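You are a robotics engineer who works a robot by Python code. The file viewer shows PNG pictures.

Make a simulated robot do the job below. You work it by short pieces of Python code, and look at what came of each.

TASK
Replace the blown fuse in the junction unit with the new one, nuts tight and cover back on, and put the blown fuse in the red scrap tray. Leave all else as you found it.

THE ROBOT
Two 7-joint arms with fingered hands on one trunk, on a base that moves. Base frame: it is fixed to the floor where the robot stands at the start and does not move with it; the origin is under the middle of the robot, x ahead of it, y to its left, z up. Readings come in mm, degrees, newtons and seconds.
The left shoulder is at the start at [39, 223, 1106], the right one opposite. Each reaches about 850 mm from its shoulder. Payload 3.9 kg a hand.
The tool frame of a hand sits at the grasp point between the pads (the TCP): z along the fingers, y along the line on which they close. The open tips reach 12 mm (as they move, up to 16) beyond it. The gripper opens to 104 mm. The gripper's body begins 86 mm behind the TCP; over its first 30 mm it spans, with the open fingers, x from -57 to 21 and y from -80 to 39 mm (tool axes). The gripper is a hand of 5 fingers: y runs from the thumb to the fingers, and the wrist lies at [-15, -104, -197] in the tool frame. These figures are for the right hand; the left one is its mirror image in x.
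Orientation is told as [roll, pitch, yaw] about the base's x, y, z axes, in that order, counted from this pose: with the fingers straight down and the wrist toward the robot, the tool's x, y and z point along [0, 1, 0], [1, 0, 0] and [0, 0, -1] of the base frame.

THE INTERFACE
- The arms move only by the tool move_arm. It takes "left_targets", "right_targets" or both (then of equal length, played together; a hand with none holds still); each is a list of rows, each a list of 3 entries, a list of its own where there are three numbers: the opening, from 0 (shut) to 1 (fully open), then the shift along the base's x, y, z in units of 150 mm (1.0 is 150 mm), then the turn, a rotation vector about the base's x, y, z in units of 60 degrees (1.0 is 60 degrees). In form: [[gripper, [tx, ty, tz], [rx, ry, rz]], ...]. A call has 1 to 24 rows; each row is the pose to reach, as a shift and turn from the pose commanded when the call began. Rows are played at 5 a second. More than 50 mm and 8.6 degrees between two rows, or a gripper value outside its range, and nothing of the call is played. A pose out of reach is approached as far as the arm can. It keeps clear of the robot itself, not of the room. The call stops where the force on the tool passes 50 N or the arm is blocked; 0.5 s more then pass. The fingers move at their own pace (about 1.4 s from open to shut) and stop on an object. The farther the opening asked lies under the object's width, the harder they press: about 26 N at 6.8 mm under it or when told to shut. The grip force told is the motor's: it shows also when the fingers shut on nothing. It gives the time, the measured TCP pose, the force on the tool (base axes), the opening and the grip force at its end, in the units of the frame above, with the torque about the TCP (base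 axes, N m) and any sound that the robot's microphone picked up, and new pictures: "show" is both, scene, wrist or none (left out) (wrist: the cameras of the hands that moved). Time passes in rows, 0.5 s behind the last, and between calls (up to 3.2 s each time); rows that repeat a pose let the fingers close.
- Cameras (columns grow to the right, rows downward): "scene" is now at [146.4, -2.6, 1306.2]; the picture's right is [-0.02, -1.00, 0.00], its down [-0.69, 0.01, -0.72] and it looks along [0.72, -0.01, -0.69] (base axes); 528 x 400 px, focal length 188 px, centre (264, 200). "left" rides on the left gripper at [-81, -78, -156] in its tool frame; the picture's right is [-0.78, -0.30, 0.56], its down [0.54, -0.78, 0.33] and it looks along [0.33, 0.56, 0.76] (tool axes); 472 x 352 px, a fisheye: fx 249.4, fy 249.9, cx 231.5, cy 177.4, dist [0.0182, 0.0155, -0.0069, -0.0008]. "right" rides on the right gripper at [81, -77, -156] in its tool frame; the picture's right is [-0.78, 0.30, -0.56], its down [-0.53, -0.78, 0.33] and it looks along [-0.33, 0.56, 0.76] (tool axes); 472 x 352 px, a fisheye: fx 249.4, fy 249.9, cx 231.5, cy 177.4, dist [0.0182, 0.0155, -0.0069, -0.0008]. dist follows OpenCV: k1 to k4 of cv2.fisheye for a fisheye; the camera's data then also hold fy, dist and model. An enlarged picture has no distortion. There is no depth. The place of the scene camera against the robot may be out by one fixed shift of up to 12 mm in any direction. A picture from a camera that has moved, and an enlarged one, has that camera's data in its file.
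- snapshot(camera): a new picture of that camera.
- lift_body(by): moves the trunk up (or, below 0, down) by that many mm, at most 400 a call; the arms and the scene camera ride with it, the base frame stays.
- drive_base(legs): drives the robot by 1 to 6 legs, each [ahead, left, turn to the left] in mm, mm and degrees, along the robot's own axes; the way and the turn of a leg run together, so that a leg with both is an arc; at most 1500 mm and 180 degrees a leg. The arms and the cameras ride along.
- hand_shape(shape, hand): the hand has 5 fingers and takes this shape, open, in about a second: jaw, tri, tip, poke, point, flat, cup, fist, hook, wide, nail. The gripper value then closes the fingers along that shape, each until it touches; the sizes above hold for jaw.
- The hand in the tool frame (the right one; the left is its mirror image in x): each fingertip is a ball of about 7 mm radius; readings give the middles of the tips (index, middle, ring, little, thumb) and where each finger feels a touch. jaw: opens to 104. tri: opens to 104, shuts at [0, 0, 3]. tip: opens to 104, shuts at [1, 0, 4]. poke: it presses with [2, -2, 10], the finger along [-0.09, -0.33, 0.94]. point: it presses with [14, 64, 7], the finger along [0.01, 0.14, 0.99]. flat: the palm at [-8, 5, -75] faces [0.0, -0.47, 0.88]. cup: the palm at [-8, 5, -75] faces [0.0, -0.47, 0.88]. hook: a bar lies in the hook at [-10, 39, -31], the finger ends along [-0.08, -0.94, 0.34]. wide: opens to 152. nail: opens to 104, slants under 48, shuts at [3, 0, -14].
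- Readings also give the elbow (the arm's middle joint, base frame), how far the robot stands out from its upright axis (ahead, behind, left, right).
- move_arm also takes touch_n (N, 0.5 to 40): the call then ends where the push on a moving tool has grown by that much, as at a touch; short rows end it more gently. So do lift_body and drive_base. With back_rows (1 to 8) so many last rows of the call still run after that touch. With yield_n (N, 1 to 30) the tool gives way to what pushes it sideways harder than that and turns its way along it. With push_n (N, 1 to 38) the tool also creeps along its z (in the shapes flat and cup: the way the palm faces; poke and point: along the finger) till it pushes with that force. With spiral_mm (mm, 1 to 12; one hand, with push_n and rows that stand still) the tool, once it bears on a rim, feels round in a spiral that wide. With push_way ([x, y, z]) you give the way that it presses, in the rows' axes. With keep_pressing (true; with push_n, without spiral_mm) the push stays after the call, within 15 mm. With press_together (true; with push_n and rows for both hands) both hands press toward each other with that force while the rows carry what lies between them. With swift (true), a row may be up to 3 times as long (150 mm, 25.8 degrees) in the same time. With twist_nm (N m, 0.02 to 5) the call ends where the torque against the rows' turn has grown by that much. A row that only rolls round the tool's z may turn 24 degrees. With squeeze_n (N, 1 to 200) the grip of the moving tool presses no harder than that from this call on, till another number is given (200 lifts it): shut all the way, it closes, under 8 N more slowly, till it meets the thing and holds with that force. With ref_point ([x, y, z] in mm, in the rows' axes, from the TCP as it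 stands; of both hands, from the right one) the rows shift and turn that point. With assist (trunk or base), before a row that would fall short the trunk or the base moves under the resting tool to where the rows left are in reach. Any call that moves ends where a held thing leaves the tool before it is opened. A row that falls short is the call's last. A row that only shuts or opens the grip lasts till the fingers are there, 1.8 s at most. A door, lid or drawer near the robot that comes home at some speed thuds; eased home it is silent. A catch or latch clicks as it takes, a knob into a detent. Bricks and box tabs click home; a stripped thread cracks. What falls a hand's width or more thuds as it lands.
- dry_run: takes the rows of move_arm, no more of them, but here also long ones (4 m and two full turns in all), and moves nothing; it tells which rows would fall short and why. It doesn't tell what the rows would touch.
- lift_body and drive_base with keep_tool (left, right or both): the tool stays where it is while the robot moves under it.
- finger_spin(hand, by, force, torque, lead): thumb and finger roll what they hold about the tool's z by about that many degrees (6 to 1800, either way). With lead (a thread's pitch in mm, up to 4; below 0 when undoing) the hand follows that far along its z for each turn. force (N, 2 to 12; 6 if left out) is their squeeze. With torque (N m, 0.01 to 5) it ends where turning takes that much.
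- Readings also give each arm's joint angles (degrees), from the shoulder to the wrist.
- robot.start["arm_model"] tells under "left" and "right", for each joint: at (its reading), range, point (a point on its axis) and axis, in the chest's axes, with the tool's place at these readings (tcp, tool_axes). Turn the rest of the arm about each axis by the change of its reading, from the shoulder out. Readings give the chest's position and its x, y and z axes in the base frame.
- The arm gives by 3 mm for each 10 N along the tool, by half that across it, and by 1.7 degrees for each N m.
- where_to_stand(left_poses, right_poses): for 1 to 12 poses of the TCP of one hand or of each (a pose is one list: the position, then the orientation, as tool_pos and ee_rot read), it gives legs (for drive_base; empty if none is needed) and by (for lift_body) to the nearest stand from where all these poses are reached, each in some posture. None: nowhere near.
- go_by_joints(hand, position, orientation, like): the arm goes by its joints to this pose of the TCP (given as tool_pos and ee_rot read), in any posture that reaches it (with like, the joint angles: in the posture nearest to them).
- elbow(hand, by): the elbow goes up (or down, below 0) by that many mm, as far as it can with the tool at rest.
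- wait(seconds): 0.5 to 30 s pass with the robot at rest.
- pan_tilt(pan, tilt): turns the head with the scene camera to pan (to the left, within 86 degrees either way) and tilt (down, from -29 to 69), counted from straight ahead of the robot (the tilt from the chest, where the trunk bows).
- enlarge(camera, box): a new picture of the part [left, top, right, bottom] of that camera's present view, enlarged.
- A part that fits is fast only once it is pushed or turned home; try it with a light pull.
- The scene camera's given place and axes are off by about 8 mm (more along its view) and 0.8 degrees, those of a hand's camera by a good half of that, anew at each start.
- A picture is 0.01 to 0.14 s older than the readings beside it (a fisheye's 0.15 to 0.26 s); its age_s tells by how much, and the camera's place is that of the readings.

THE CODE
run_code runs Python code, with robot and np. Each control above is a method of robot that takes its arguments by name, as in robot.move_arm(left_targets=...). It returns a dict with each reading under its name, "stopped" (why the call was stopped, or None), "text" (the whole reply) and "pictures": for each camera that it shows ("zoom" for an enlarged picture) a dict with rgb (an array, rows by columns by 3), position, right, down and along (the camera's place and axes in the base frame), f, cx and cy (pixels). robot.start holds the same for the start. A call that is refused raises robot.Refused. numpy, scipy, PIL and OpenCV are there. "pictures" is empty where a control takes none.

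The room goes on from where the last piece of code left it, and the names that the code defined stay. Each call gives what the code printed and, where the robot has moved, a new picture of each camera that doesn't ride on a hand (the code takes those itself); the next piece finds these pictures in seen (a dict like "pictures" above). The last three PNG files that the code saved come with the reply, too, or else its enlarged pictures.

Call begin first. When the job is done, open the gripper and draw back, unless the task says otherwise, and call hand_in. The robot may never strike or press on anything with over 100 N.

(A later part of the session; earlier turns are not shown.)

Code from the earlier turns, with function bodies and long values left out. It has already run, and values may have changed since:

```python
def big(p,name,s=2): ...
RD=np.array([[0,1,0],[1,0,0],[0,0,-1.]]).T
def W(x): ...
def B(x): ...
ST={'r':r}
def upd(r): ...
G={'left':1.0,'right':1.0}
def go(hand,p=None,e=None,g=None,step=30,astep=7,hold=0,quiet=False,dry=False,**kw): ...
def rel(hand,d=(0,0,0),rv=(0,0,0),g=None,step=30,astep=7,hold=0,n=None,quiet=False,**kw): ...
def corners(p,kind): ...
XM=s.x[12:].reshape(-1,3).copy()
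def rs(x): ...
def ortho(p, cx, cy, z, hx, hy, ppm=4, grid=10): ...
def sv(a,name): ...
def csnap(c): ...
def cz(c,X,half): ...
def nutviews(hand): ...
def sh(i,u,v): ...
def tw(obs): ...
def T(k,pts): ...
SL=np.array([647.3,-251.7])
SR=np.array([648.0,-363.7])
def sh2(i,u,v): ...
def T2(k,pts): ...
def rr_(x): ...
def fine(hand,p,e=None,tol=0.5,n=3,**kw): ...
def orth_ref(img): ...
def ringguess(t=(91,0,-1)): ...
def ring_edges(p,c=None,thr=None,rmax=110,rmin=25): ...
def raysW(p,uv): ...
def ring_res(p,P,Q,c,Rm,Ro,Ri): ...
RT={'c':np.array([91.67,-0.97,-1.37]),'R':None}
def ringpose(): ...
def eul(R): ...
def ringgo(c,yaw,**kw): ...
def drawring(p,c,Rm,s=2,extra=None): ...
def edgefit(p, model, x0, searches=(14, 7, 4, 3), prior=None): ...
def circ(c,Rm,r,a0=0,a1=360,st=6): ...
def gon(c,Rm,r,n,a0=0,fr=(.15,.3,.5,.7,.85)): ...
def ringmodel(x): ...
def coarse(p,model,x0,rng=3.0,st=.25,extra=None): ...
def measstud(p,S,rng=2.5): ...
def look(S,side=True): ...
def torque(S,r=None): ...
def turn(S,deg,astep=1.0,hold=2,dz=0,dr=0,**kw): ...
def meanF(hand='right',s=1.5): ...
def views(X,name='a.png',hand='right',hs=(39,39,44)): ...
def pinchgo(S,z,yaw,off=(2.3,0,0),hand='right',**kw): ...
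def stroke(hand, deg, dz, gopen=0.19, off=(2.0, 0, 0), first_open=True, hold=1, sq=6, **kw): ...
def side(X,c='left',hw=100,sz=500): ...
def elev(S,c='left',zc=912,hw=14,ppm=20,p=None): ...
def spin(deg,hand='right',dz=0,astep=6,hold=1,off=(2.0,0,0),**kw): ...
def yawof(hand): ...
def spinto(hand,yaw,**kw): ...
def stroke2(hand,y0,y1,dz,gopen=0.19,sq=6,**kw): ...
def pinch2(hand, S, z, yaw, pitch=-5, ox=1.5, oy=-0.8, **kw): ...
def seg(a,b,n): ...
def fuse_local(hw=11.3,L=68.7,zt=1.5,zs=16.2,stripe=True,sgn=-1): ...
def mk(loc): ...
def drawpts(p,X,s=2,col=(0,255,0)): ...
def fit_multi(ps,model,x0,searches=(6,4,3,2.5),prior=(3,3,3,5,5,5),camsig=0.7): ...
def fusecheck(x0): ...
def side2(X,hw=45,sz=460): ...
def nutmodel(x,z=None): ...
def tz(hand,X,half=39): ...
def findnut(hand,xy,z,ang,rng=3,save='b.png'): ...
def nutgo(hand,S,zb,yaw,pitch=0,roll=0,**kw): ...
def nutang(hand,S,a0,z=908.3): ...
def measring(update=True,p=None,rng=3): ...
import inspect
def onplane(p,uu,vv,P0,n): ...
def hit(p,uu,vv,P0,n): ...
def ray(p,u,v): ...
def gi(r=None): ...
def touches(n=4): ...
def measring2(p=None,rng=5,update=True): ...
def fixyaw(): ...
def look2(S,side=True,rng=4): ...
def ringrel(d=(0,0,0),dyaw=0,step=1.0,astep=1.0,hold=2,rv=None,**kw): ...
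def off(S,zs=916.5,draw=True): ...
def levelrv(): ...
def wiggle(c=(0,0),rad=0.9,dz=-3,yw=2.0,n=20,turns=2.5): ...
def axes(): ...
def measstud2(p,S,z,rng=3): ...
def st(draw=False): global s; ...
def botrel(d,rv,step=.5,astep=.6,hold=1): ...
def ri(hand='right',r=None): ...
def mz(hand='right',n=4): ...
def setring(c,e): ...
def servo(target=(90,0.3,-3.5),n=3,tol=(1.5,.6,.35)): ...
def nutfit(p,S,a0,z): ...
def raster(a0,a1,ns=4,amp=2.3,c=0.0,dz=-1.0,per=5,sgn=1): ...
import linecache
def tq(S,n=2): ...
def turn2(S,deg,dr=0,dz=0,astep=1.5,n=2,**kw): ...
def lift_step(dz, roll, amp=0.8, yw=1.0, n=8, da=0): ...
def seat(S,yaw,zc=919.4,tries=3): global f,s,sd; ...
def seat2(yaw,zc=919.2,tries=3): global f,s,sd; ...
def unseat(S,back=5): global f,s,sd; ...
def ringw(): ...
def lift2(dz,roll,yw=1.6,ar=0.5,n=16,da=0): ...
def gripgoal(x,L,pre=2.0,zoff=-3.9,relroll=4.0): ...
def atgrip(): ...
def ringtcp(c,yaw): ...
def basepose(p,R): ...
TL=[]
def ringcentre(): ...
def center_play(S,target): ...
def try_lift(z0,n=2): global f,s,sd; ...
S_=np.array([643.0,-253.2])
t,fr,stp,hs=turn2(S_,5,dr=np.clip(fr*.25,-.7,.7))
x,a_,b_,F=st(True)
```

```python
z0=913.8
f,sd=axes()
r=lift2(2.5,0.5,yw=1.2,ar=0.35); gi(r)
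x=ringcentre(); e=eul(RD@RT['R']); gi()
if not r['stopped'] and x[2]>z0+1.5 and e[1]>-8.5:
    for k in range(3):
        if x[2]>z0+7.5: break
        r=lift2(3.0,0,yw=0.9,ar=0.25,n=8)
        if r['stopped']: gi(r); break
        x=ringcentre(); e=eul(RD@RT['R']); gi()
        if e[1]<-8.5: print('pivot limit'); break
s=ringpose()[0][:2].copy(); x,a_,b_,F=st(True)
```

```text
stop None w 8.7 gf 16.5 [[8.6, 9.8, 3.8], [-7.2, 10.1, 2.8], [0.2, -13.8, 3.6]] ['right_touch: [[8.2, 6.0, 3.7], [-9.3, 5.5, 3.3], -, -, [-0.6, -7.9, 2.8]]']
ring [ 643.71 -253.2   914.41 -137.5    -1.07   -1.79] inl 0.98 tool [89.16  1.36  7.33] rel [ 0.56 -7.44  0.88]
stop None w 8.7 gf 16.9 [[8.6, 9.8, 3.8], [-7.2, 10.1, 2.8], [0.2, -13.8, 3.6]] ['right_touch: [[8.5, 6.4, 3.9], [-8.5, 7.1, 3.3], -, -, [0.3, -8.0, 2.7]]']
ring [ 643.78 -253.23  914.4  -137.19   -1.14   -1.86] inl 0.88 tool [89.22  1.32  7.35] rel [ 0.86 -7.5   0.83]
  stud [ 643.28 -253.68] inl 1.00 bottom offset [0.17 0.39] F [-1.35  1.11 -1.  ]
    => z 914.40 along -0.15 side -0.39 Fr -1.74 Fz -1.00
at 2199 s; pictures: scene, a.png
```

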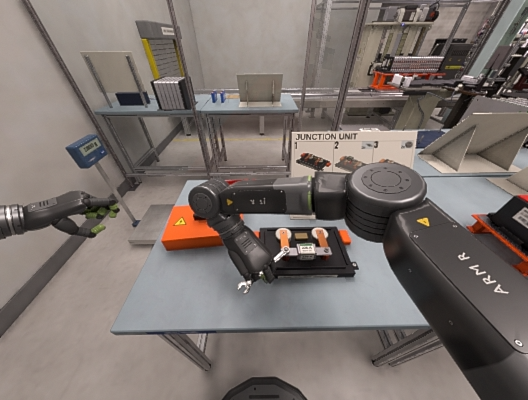

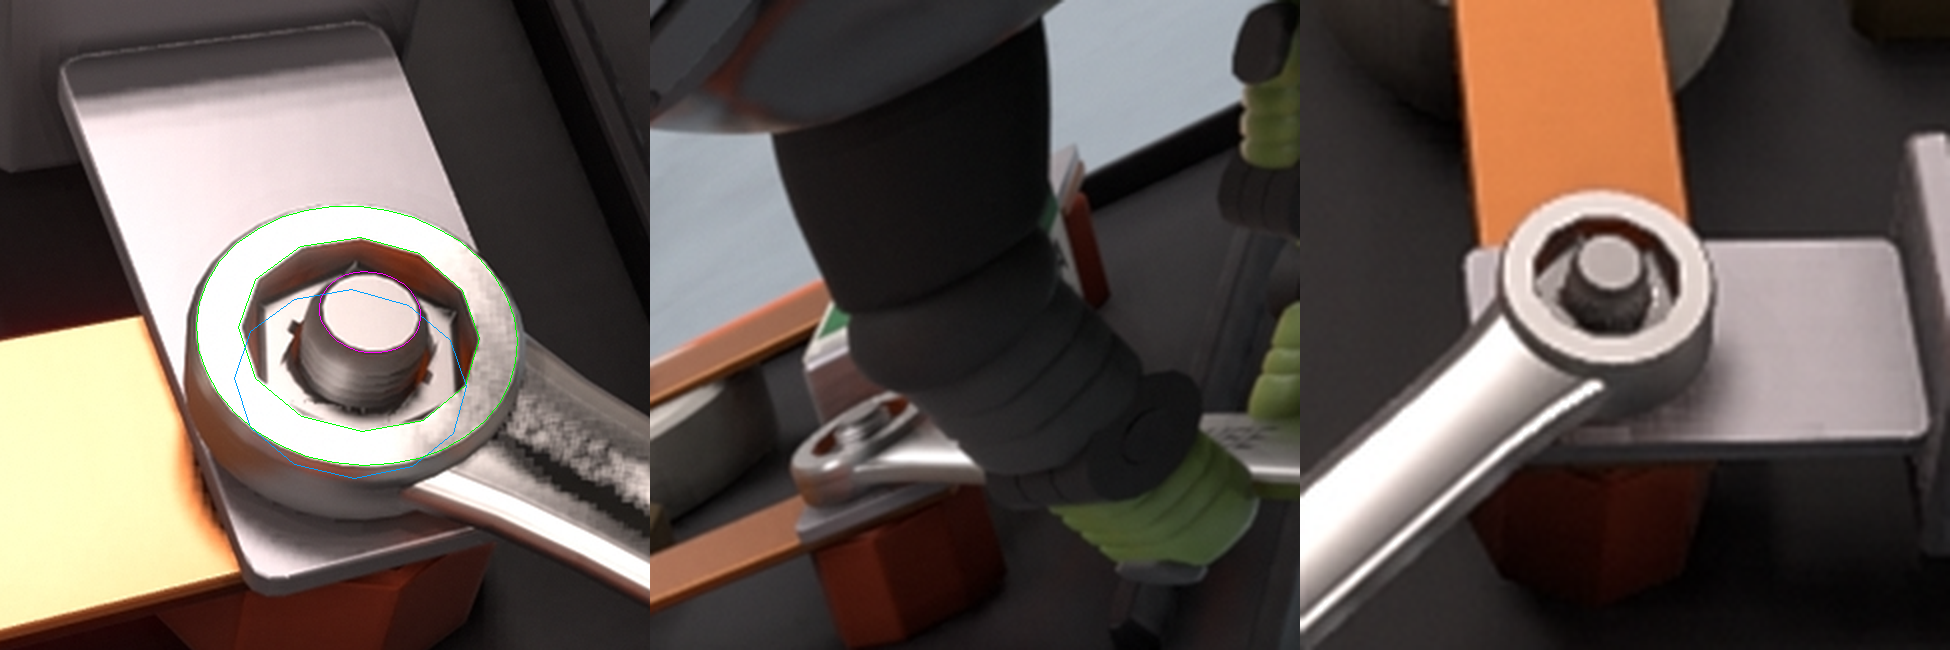

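```python
r=lift2(0.0,0.0,yw=1.3,ar=0.35,da=-0.5); gi(r)
x=ringcentre(); e=eul(RD@RT['R']); F=W(ST['r']['right_mean force']); print('Fr',F@f,'Ft',F@sd,'Fz',F[2])
```

```text
stop None w 9.8 gf 17.6 [[8.6, 9.8, 3.8], [-9.1, 11.7, 3.4], [0.1, -11.6, 3.5]] ['right_touch: [[8.5, 5.2, 3.6], [-9.6, 7.1, 2.9], -, -, [0.3, -7.0, 2.9]]']
ring [ 643.4  -253.23  913.3  -137.01   -0.54    0.01] inl 0.92 tool [89.4   0.77  6.13] rel [ 1.22 -6.89  2.65]
Fr -0.521040533344496 Ft 0.3138738004550285 Fz -0.98
at 2203 s; pictures: scene, 3032_zoom.png
```

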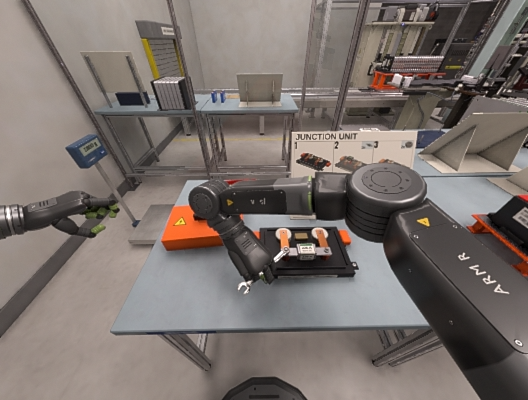

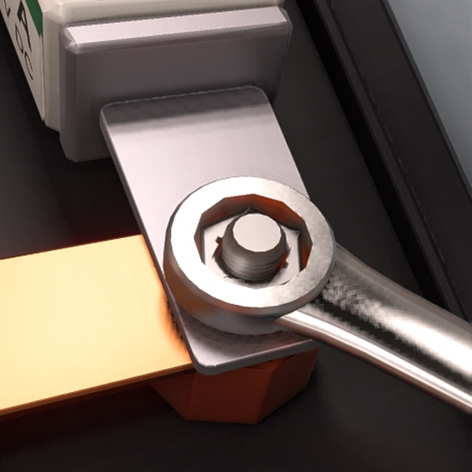

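```python
r=lift2(-1.0,-5.5,yw=0.6,ar=0.0,n=12); gi(r)
x=ringcentre(); F=W(ST['r']['right_mean force']); print('Fr',F@f,'Ft',F@sd,'Fz',F[2])
t,m,fr,fz=tq(x[:2],3); print(t,m,fr,fz); gi()
```

```text
stop None w 9.6 gf 17.2 [[8.6, 10.9, 3.7], [-9.2, 12.6, 2.9], [0.1, -11.6, 3.5]] ['right_touch: [[7.8, 6.7, 2.8], [-9.3, 6.8, 2.9], -, -, [-0.7, -6.9, 3.5]]']
ring [ 643.91 -252.9   914.19 -136.51   -1.03    0.23] inl 0.94 tool [88.95  1.15 -2.49] rel [ 1.04 -1.78  3.04]
Fr 0.37215510431240584 Ft 0.3151199427745288 Fz -0.31
0.032006983892727305 -0.023333333333333334 -0.5051028227221401 -0.6433333333333333
stop None w 9.6 gf 17.5 [[8.6, 10.9, 3.7], [-9.2, 12.6, 2.9], [0.1, -11.6, 3.5]] ['right_touch: [[7.4, 6.2, 2.9], [-9.4, 6.9, 3.5], -, -, [-1.0, -6.8, 2.9]]']
at 2208 s; pictures: scene, 3037_zoom.png
```

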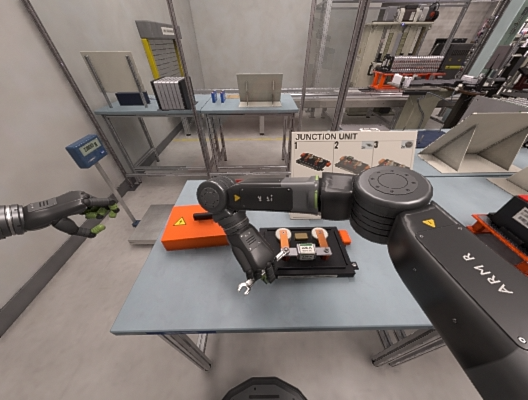

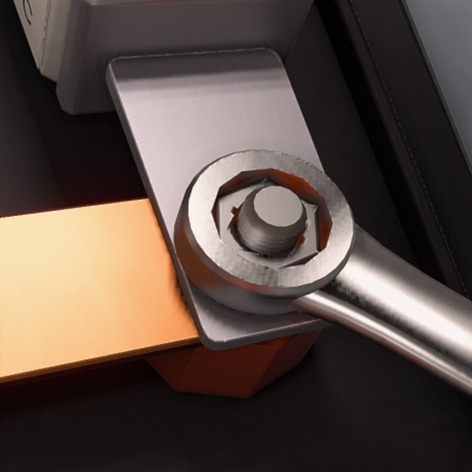

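```python
z0=913.8
r=lift2(1.5,2.8,yw=1.2,ar=0.35,n=16); gi(r)
x=ringcentre(); e=eul(RD@RT['R']); F=W(ST['r']['right_mean force']); print('Fr',F@f,'Ft',F@sd,'Fz',F[2])
if not r['stopped'] and e[1]>-7:
    for k in range(3):
        if x[2]>z0+7.5: break
        r=lift2(2.5,0.3,yw=1.0,ar=0.3,n=16 if x[2]<z0+2 else 8,da=np.clip((F@f)*.2,-.5,.5))
        if r['stopped']: gi(r); break
        x=ringcentre(); e=eul(RD@RT['R']); gi(); F=W(ST['r']['right_mean force']); print('Fr',F@f,'Ft',F@sd,'Fz',F[2])
        if e[1]<-7: print('pivot limit'); break
s=ringpose()[0][:2].copy(); x,a_,b_,F=st(True)
```

```text
stop None w 9.0 gf 16.6 [[8.6, 10.9, 3.7], [-9.7, 10.6, 3.1], [0.1, -11.6, 3.5]] ['right_touch: [[8.5, 5.9, 4.1], [-10.5, 6.7, 2.5], -, -, [0.1, -7.6, 2.8]]']
ring [ 644.03 -252.16  912.99 -136.51   -1.51   -0.66] inl 0.92 tool [89.19  0.82  4.15] rel [ 1.57 -4.84  2.13]
Fr 1.0075131863192575 Ft 0.23562083819734012 Fz -0.88
ring [ 643.27 -252.04  913.22 -136.83   -2.91   -1.04] inl 0.90 tool [89.14  0.76  6.14] rel [ 1.   -6.66  1.53]
stop None w 8.8 gf 17.1 [[8.1, 8.9, 4.2], [-9.7, 10.6, 3.1], [-1.2, -13.1, 2.6]] ['right_touch: [[8.4, 6.2, 2.0], [-10.3, 6.7, 2.9], -, -, [-0.7, -8.1, 2.5]]']
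Fr 1.991376424611938 Ft 0.33003020392045057 Fz -0.86
ring [ 644.36 -251.93  916.47 -137.47   -2.22   -1.27] inl 0.92 tool [88.81  0.67  5.53] rel [ 0.43 -6.5   1.37]
stop None w 8.7 gf 17.0 [[8.1, 8.9, 4.2], [-7.3, 11.0, 3.0], [-0.7, -12.6, 2.8]] ['right_touch: [[7.9, 6.0, 2.4], [-8.7, 6.9, 3.5], -, -, [-0.7, -7.4, 3.3]]']
Fr -0.6284926157986928 Ft 0.775884676924681 Fz -0.42
ring [ 644.9  -252.79  917.32 -137.21   -3.57   -1.56] inl 0.89 tool [89.14  0.27  8.31] rel [ 0.56 -8.05  1.09]
stop None w 8.6 gf 16.8 [[7.9, 10.9, 2.5], [-8.7, 11.2, 2.9], [-0.8, -13.4, 3.2]] ['right_touch: [[8.6, 6.0, 2.6], [-9.0, 6.6, 2.9], -, -, [-0.7, -8.4, 2.9]]']
Fr 0.000811828478532037 Ft 0.30083108372394207 Fz -1.3
pivot limit
ring [ 645.9  -251.49  920.86 -135.79   -1.42   -1.13] inl 0.92 tool [89.13 -1.18  4.85] rel [ 1.88 -5.93  1.62]
  stud [ 644.25 -252.97] inl 1.00 bottom offset [1.38 1.51] F [-0.11 -0.4  -0.8 ]
    => z 920.86 along -0.13 side -2.05 Fr 0.21 Fz -0.80
at 2224 s; pictures: scene, a.png
```

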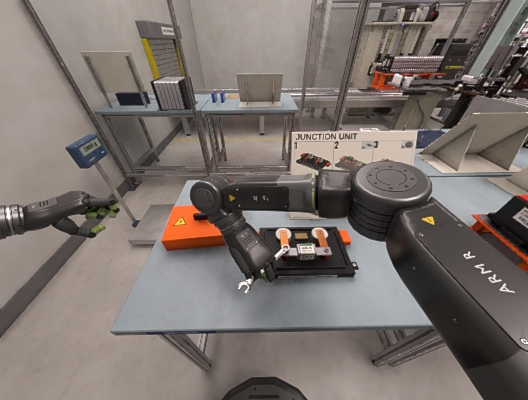

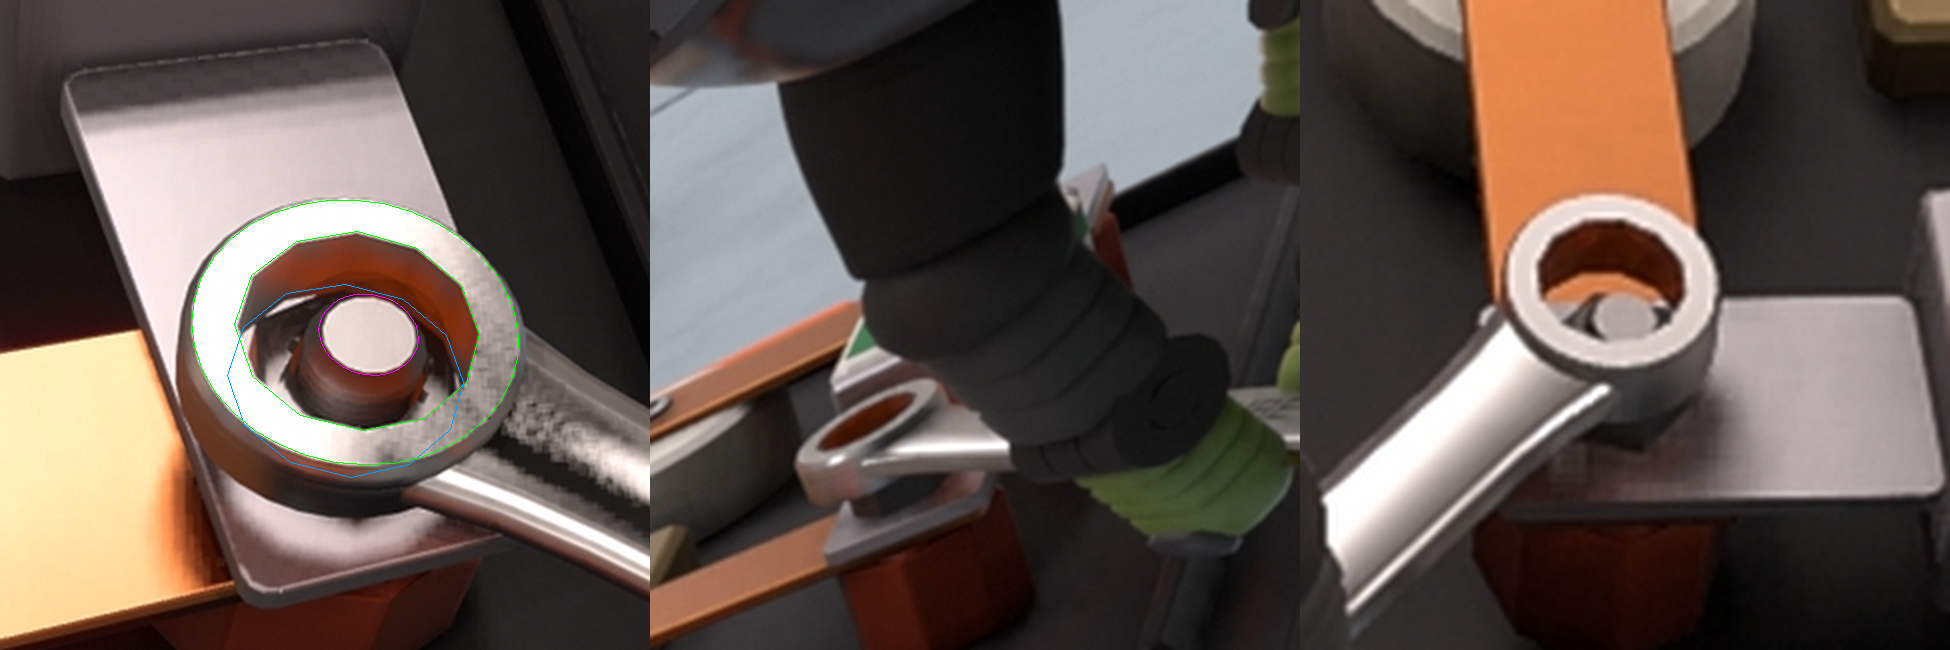

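```python
r=ringrel(1.0*sd+[0,0,13],0,step=3,hold=0,squeeze_n=13); gi()
if not r['stopped']:
    r=ringrel([0,0,0],40,astep=5,hold=0)
    r=ringgo([625,-262,936],-90,step=6,astep=3,hold=1,quiet=True); gi()
    x=ringcentre()
    q=tz('right',np.array([645.5,-254,910.])); xn=nutfit(q,[645.5,-254],14,910.0); sv(ortho(q,*xn[:2],910.,12,12,20,5),'b.png')
    ringgo([613,-572,880],-0.5,dry=True)
if not r['stopped']:
    r=ringgo([615,-400,940],-45,step=18,astep=5,quiet=True); gi()
if not r['stopped']:
    r=ringgo([613,-555,915],-5,step=18,astep=5,quiet=True); gi()
if not r['stopped']:
    r=ringgo([613,-571,886],0.5,step=8,astep=2,hold=1); x=ringcentre()
    big(tz('right',np.array([612,-620,870.]),90),'a.png'); big(cz('scene',np.array([612,-640,870.]),70),'c.png')
```

```text
stop None w 9.2 gf 13.0 [[7.8, 11.3, 3.5], [-8.6, 12.2, 4.3], [-0.1, -12.0, 3.1]] ['right_touch: [[7.7, 5.7, 4.0], [-9.4, 7.1, 2.9], -, -, [0.5, -7.7, 2.8]]']
stop None w 9.2 gf 13.0 [[7.8, 11.3, 3.5], [-8.6, 12.2, 4.3], [-0.1, -12.0, 3.1]] ['right_touch: [[8.1, 6.0, 3.8], [-8.8, 6.8, 3.3], -, -, [0.1, -6.9, 2.9]]']
ring [ 626.11 -263.14  935.13  -90.     -0.24    0.54] inl 1.00 tool [89.68 -0.15  5.42] rel [ 2.11 -6.1   1.95]
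nut [ 646.87 -255.2    14.61] q 0.88
every row is in reach
right fingertips at the last pose, as now bent (base frame): [[834.0, -340.0, 874.0], [841.0, -355.0, 872.0], [833.0, -383.0, 938.0], [837.0, -395.0, 942.0], [816.0, -356.0, 873.0]]
stop None w 9.2 gf 13.0 [[7.8, 11.3, 3.5], [-8.6, 12.2, 4.3], [-0.1, -12.0, 3.1]] ['right_touch: [[8.6, 5.9, 4.3], [-10.5, 6.4, 3.1], -, -, [-0.2, -6.8, 2.5]]']
stop None w 9.2 gf 13.0 [[7.8, 11.3, 3.5], [-8.6, 12.2, 4.3], [-0.1, -12.0, 3.1]] ['right_touch: [[8.1, 6.0, 3.8], [-8.5, 6.8, 2.3], -, -, [0.1, -6.8, 2.9]]']
right t 2242.3 p [ 610.28 -661.44  880.7 ] rpy [ 6.  -1.7 -1.6] F [ 0.21  0.46 -0.2 ] M [ 0.   -0.01 -0.03] w 9.8 gf 12.6 stop None
    right_touch: [[8.3, 5.6, 3.9], [-8.6, 6.8, 2.6], -, -, [-0.4, -8.3, 2.9]]
    right joints allow a turn about the tool's z of: [340.0, 0.0]
ring [ 612.36 -571.46  883.04   -0.14   -1.     -0.39] inl 1.00 tool [89.59 -0.22  7.06] rel [ 1.5  -6.96  1.46]
at 2243 s; pictures: scene, b.png, a.png, c.png
```

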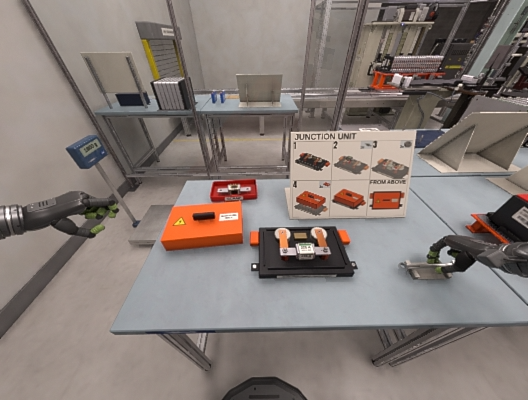

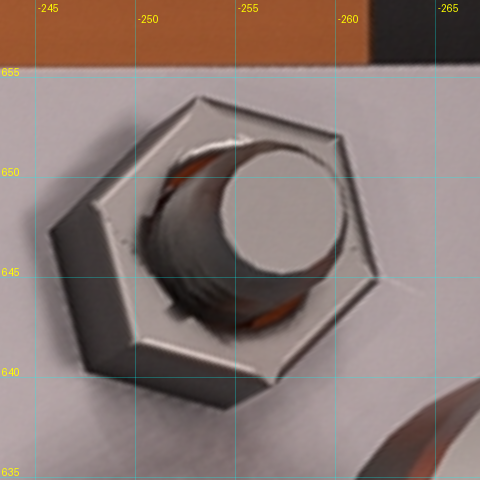

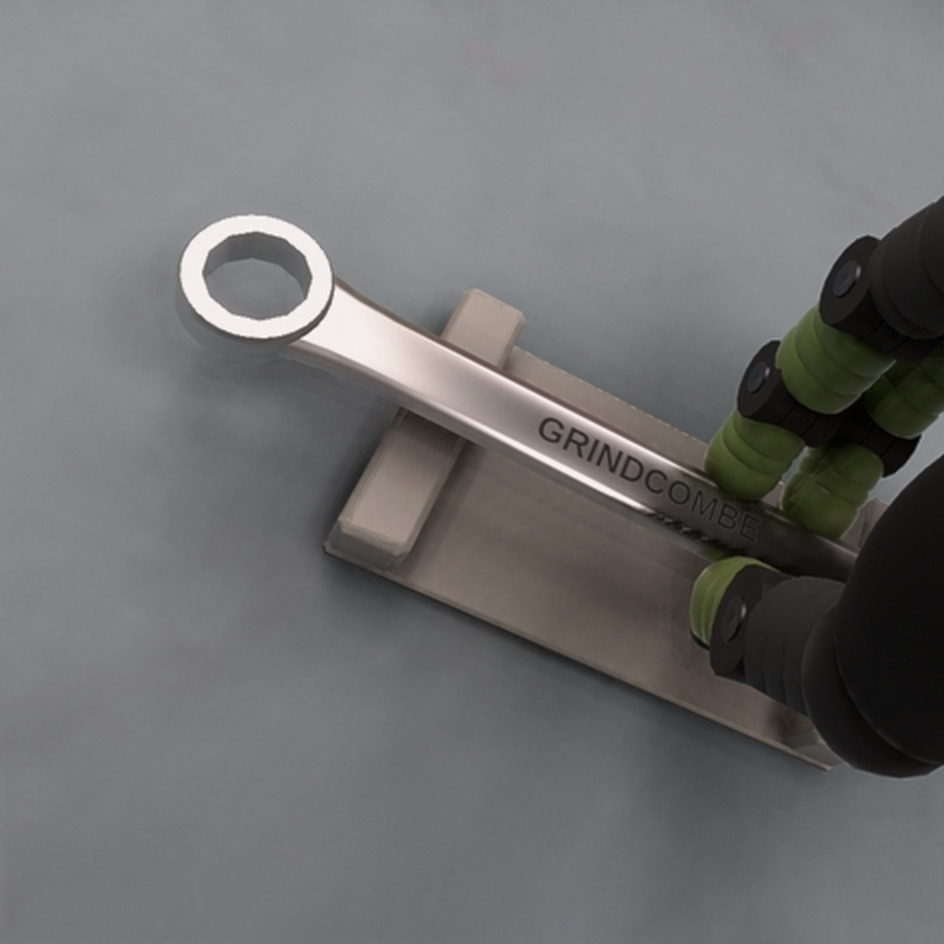

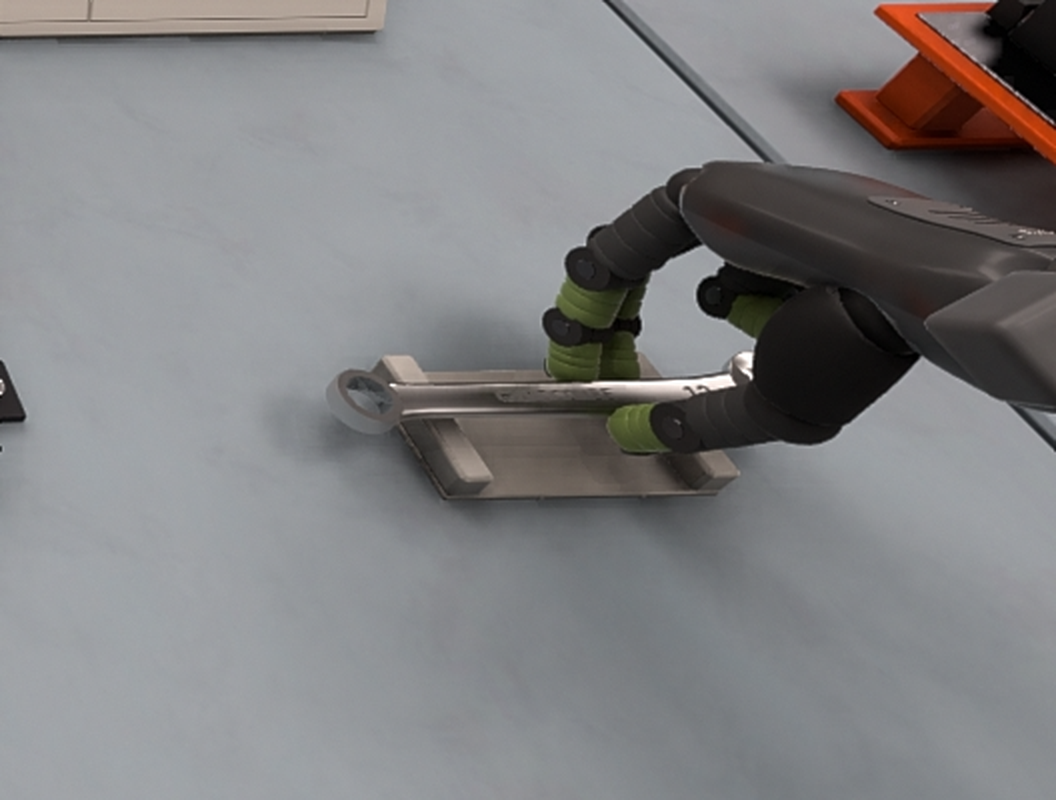

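```python
r=rel('right',[0,0,-5],step=2.5,quiet=True); gi()
r=rel('right',[0,0,-9],step=0.8,touch_n=1.3,quiet=True); gi()
x=ringcentre(); print(W(ST['r']['right_mean force']))
if x[2]<876.5:
    r=rel('right',g=0.14,hold=2,quiet=True)
    r=rel('right',g=0.3,hold=3,quiet=True,squeeze_n=200); gi()
    r=rel('right',[0,0,40],step=6,quiet=True); gi()
    r=go('right',[600,-560,985],[0,0,0])
    upd(robot.wait(seconds=.5))
    big(cz('right',np.array([612,-640,870.]),110),'a.png'); big(cz('scene',np.array([612,-640,870.]),70),'c.png')
```

```text
stop None w 9.8 gf 12.7 [[9.0, 11.4, 3.5], [-9.7, 10.4, 2.4], [-0.8, -13.6, 2.6]] ['right_touch: [[8.3, 6.2, 3.8], [-9.0, 7.1, 2.8], -, -, [0.4, -7.5, 3.0]]']
right t 2245.7 p [ 608.67 -661.59  872.1 ] rpy [ 6.  -1.7 -1.6] F [0.03 0.31 0.6 ] M [-0.04 -0.01  0.01] w 9.1 gf 13.1 stop stopped in row 8 (right hand): the force on the tool changed by as much as was asked; the commanded pose now lies on the row's line, as far along as the tool got
    right_touch: [[8.1, 6.1, 4.2], [-9.0, 6.9, 3.4], -, -, [-0.1, -8.4, 3.4]]
    right joints allow a turn about the tool's z of: [340.0, 0.0]
    stopped in row 8 (right hand): the force on the tool changed by as much as was asked; the commanded pose now lies on the row's line, as far along as the tool got
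stop stopped in row 8 (right hand): the force on the tool changed by as much as was asked; the commanded pose now lies on the row's line, as far along as the tool got w 9.1 gf 13.1 [[8.1, 11.1, 3.3], [-9.7, 10.4, 2.4], [-0.8, -13.6, 2.6]] ['right_touch: [[8.1, 6.1, 4.2], [-9.0, 6.9, 3.4], -, -, [-0.1, -8.4, 3.4]]']
ring [ 609.68 -571.83  875.38   -1.21   -0.67   -0.2 ] inl 0.87 tool [89.64 -1.49  6.08] rel [ 0.41 -6.66  1.55]
[-0.13  0.3  -0.54]
stop None w 32.4 gf 0.2 [[8.7, 23.2, 4.2], [-9.0, 22.0, 4.1], [0.1, -24.6, 3.6]] []
stop None w 32.4 gf 0.0 [[8.7, 23.2, 4.2], [-9.0, 22.0, 4.1], [0.1, -24.6, 3.6]] []
right t 2252.4 p [ 598.35 -561.25  986.2 ] rpy [ 0.3 -0.1  0.3] F [-1.29  1.02 -1.  ] M [-0.01  0.    0.  ] w 32.4 gf 0.0 stop None
    right joints allow a turn about the tool's z of: [320.0, -20.0]
at 2253 s; pictures: scene, a.png, c.png
```

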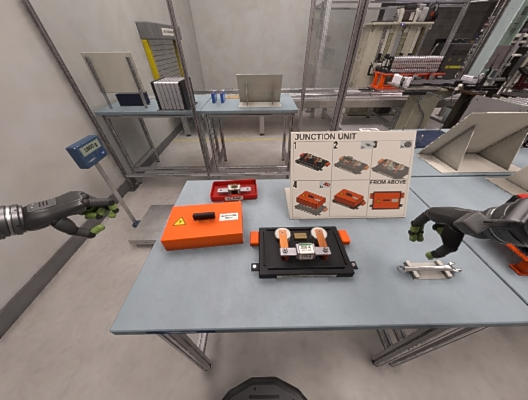

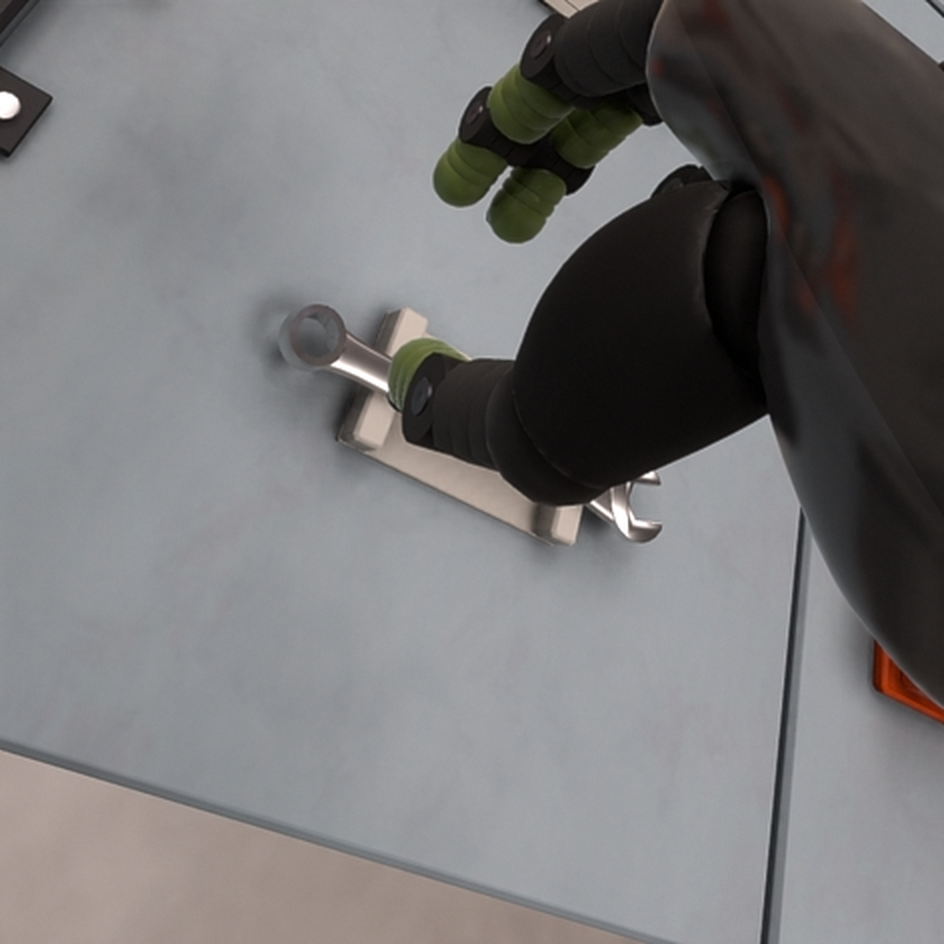

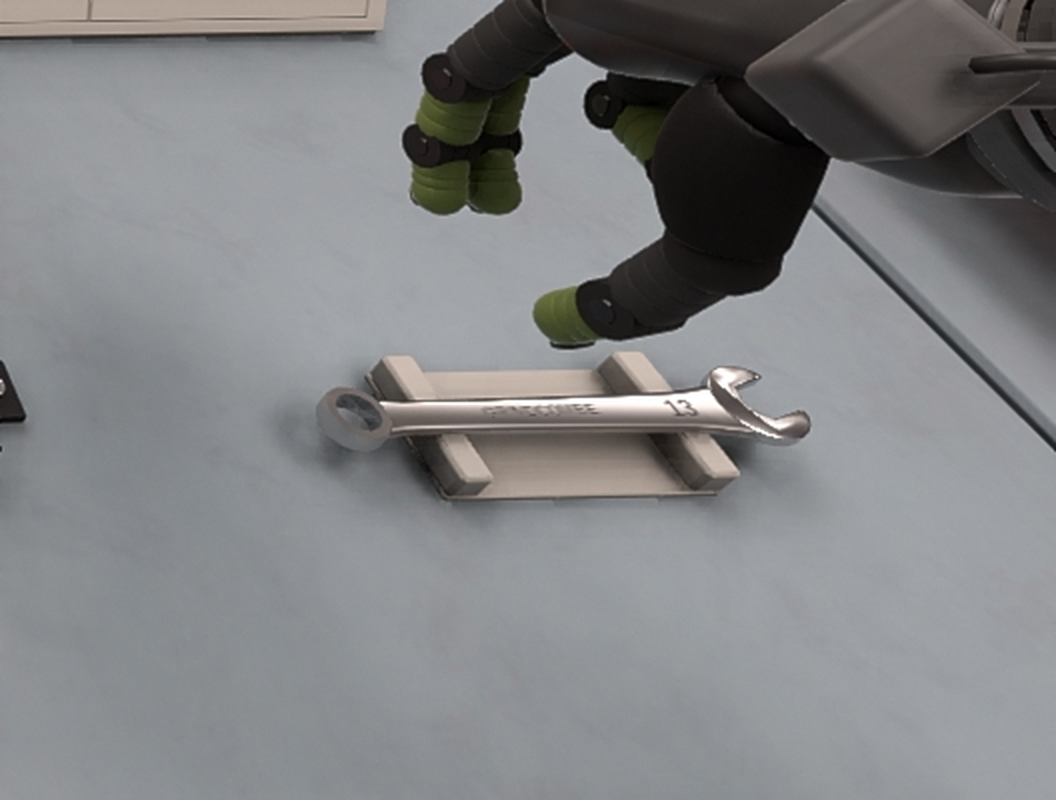

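```python
r=go('right',[680,-420,1010],[0,10,0],hold=2)
upd(robot.wait(seconds=.5))
xr,imr=nutang('right',SR,39); xl,iml=nutang('right',SL,14.6); sv(np.hstack([iml,imr]),'b.png')
pu=cz('right',np.array([680,-307,875.]),150); sv(ortho(pu,680,-307.5,875,100,145,4,20),'a.png')
ps=cz('scene',np.array([680,-307,875.]),130); sv(ortho(ps,680,-307.5,875,100,145,4,20),'c.png')
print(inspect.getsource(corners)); print(XM)
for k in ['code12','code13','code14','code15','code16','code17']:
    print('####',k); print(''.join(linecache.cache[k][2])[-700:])
```

```text
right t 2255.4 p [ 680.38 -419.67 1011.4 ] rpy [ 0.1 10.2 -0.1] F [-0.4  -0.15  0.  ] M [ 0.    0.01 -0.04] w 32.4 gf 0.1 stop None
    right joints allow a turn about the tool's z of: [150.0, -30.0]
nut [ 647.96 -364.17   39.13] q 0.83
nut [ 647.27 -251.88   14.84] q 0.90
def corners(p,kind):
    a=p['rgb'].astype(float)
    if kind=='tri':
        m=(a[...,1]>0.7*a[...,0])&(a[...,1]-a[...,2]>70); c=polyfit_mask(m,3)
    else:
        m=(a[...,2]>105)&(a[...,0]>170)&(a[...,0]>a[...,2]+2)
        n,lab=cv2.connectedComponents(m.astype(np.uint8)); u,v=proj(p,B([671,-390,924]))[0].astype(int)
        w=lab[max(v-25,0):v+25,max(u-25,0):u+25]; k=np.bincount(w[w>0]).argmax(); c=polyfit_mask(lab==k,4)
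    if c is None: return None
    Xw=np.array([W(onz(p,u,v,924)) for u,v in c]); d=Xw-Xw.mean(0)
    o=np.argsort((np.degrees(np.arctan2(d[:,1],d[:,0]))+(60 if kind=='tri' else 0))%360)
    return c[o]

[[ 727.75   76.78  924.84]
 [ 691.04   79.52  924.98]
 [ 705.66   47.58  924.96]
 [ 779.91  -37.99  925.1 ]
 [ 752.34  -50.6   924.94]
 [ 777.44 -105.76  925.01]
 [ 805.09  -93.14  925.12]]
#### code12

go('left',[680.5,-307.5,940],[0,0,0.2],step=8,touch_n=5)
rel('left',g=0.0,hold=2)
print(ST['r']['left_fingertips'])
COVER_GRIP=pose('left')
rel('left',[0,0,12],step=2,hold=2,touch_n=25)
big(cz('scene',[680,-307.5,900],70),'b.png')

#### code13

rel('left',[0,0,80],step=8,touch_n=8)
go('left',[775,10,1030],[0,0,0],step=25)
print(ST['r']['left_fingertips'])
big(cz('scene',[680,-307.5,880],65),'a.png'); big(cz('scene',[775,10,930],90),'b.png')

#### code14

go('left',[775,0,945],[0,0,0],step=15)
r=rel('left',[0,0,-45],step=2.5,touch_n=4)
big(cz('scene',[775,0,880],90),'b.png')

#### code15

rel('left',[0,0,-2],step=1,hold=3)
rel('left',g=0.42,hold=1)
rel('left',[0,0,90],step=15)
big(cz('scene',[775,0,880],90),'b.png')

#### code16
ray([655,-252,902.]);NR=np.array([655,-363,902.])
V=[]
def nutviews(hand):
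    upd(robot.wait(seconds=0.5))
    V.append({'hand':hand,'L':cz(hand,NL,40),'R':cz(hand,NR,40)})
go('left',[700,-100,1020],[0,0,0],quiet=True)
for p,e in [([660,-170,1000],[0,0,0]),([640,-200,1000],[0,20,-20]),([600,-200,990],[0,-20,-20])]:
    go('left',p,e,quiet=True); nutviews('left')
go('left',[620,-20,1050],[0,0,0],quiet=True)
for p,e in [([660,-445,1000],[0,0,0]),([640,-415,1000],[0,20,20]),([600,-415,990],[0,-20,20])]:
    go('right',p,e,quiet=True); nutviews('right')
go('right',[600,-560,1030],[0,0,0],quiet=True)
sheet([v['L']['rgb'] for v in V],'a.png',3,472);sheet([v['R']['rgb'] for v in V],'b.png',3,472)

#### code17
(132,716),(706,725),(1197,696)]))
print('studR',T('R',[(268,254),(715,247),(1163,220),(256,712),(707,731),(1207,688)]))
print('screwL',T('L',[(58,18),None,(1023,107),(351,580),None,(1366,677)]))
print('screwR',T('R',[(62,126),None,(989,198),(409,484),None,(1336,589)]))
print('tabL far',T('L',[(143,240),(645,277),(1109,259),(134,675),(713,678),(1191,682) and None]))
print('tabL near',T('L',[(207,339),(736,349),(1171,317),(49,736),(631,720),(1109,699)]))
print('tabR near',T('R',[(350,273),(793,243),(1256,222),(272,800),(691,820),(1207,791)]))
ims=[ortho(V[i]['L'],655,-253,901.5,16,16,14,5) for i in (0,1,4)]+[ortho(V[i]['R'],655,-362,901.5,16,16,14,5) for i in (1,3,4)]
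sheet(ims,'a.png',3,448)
at 2256 s; pictures: scene, b.png, a.png, c.png
```

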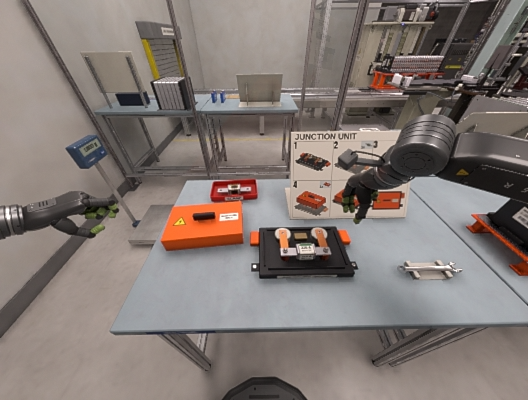

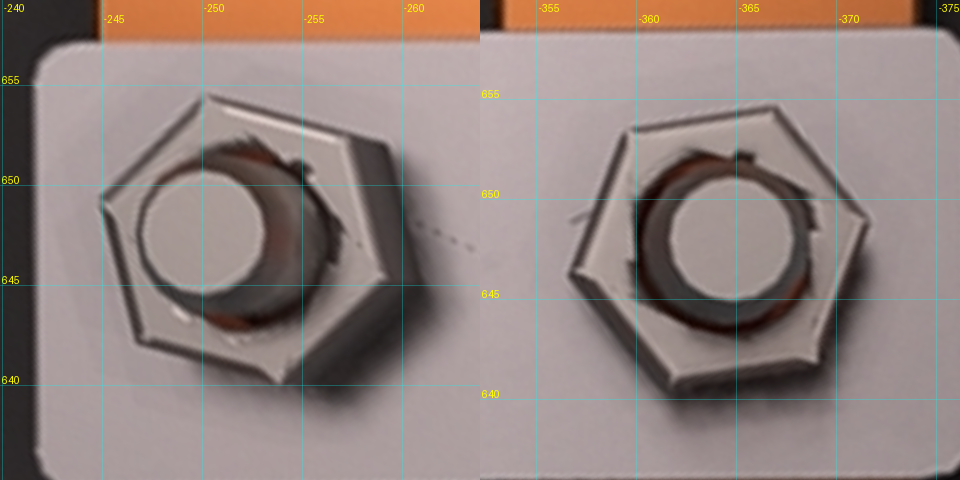

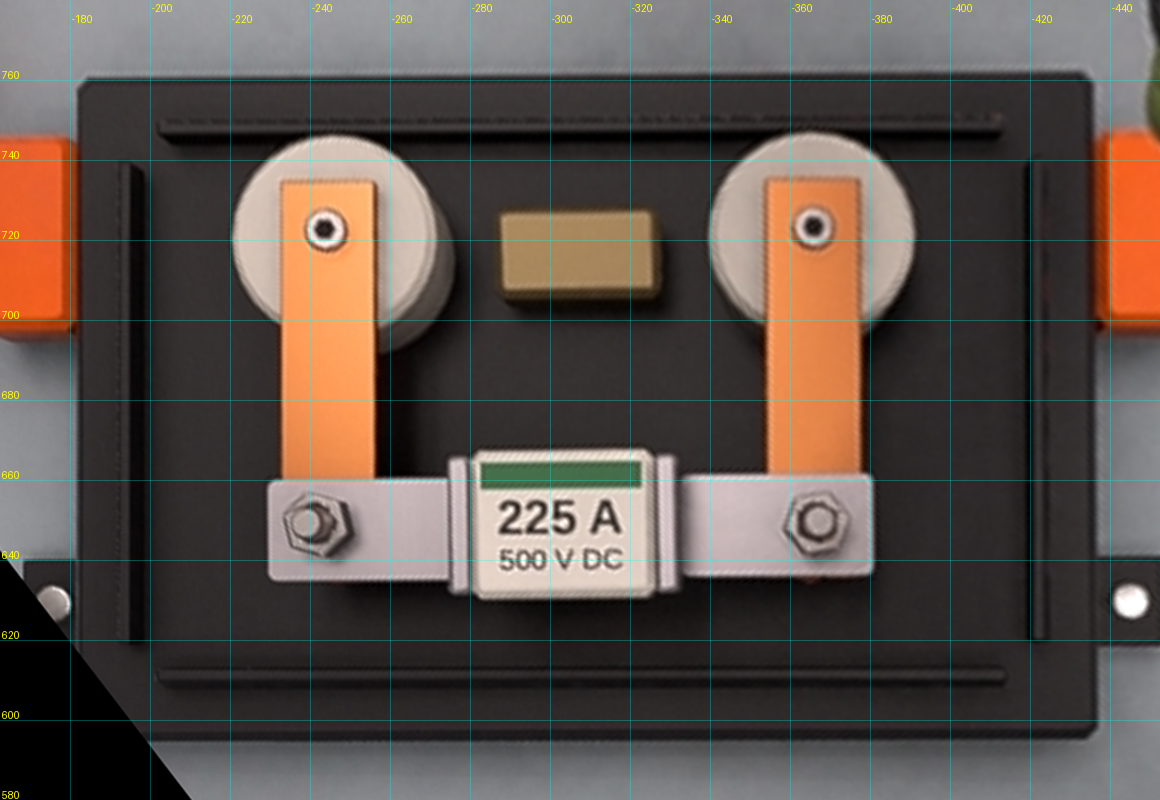

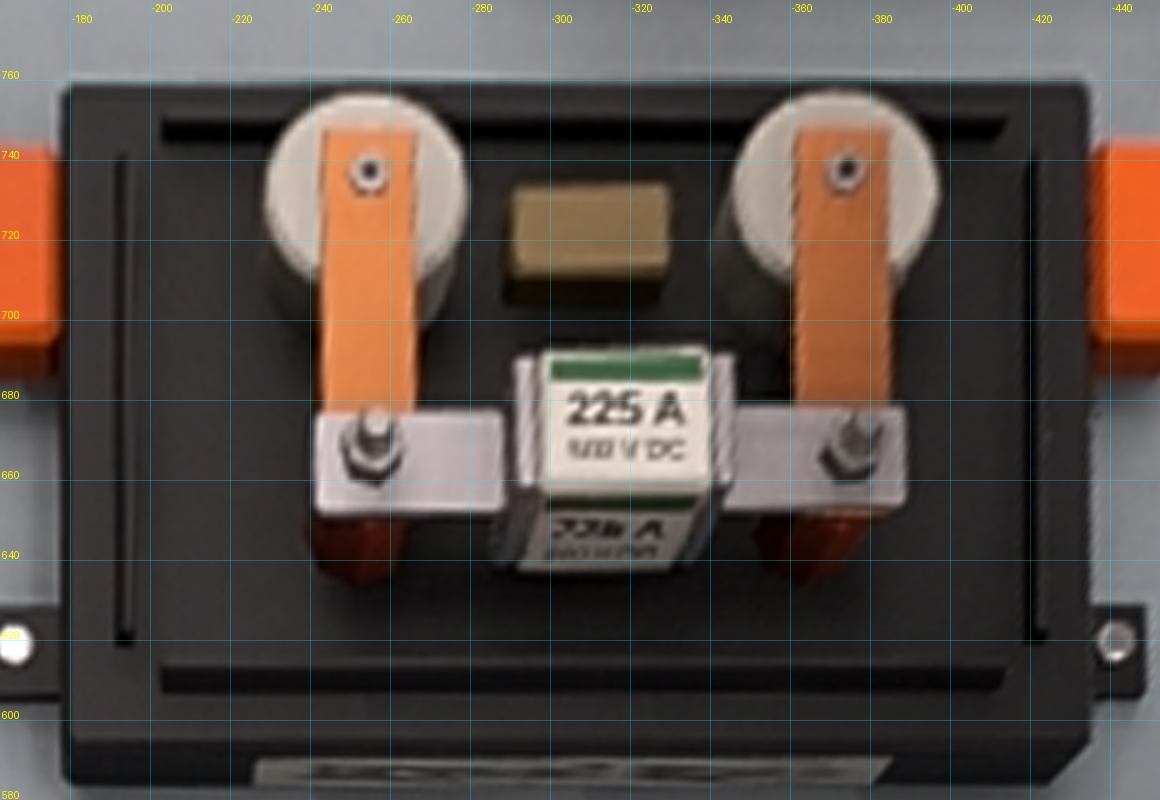

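```python
r=go('right',[640,-530,985],[0,-20,20],quiet=True)
r=go('left',[700,100,1030],[0,0,0],g=0.5,quiet=True)
r=upd(robot.hand_shape(shape='tri',hand='left')); G['left']=1.0
r=rel('left',g=0.42,hold=5,squeeze_n=200,quiet=True)
r=go('left',[775,0,985],[0,0,5],hold=2)
upd(robot.wait(seconds=.5))
pl=cz('left',np.array([775,-2,904.]),170); sv(ortho(pl,775,-2,904,100,145,4,20),'a.png')
ps=cz('scene',np.array([775,-2,904.]),130); sv(ortho(ps,775,-2,904,100,145,4,20),'b.png')
```

```text
left t 2268.0 p [773.96  -0.76 984.9 ] rpy [0.2 0.3 4.7] F [-0.22 -0.01 -0.3 ] M [0. 0. 0.] w 44.1 gf 0.0 stop None
    left joints allow a turn about the tool's z of: [140.0, -130.0]
at 2268 s; pictures: scene, a.png, b.png
```

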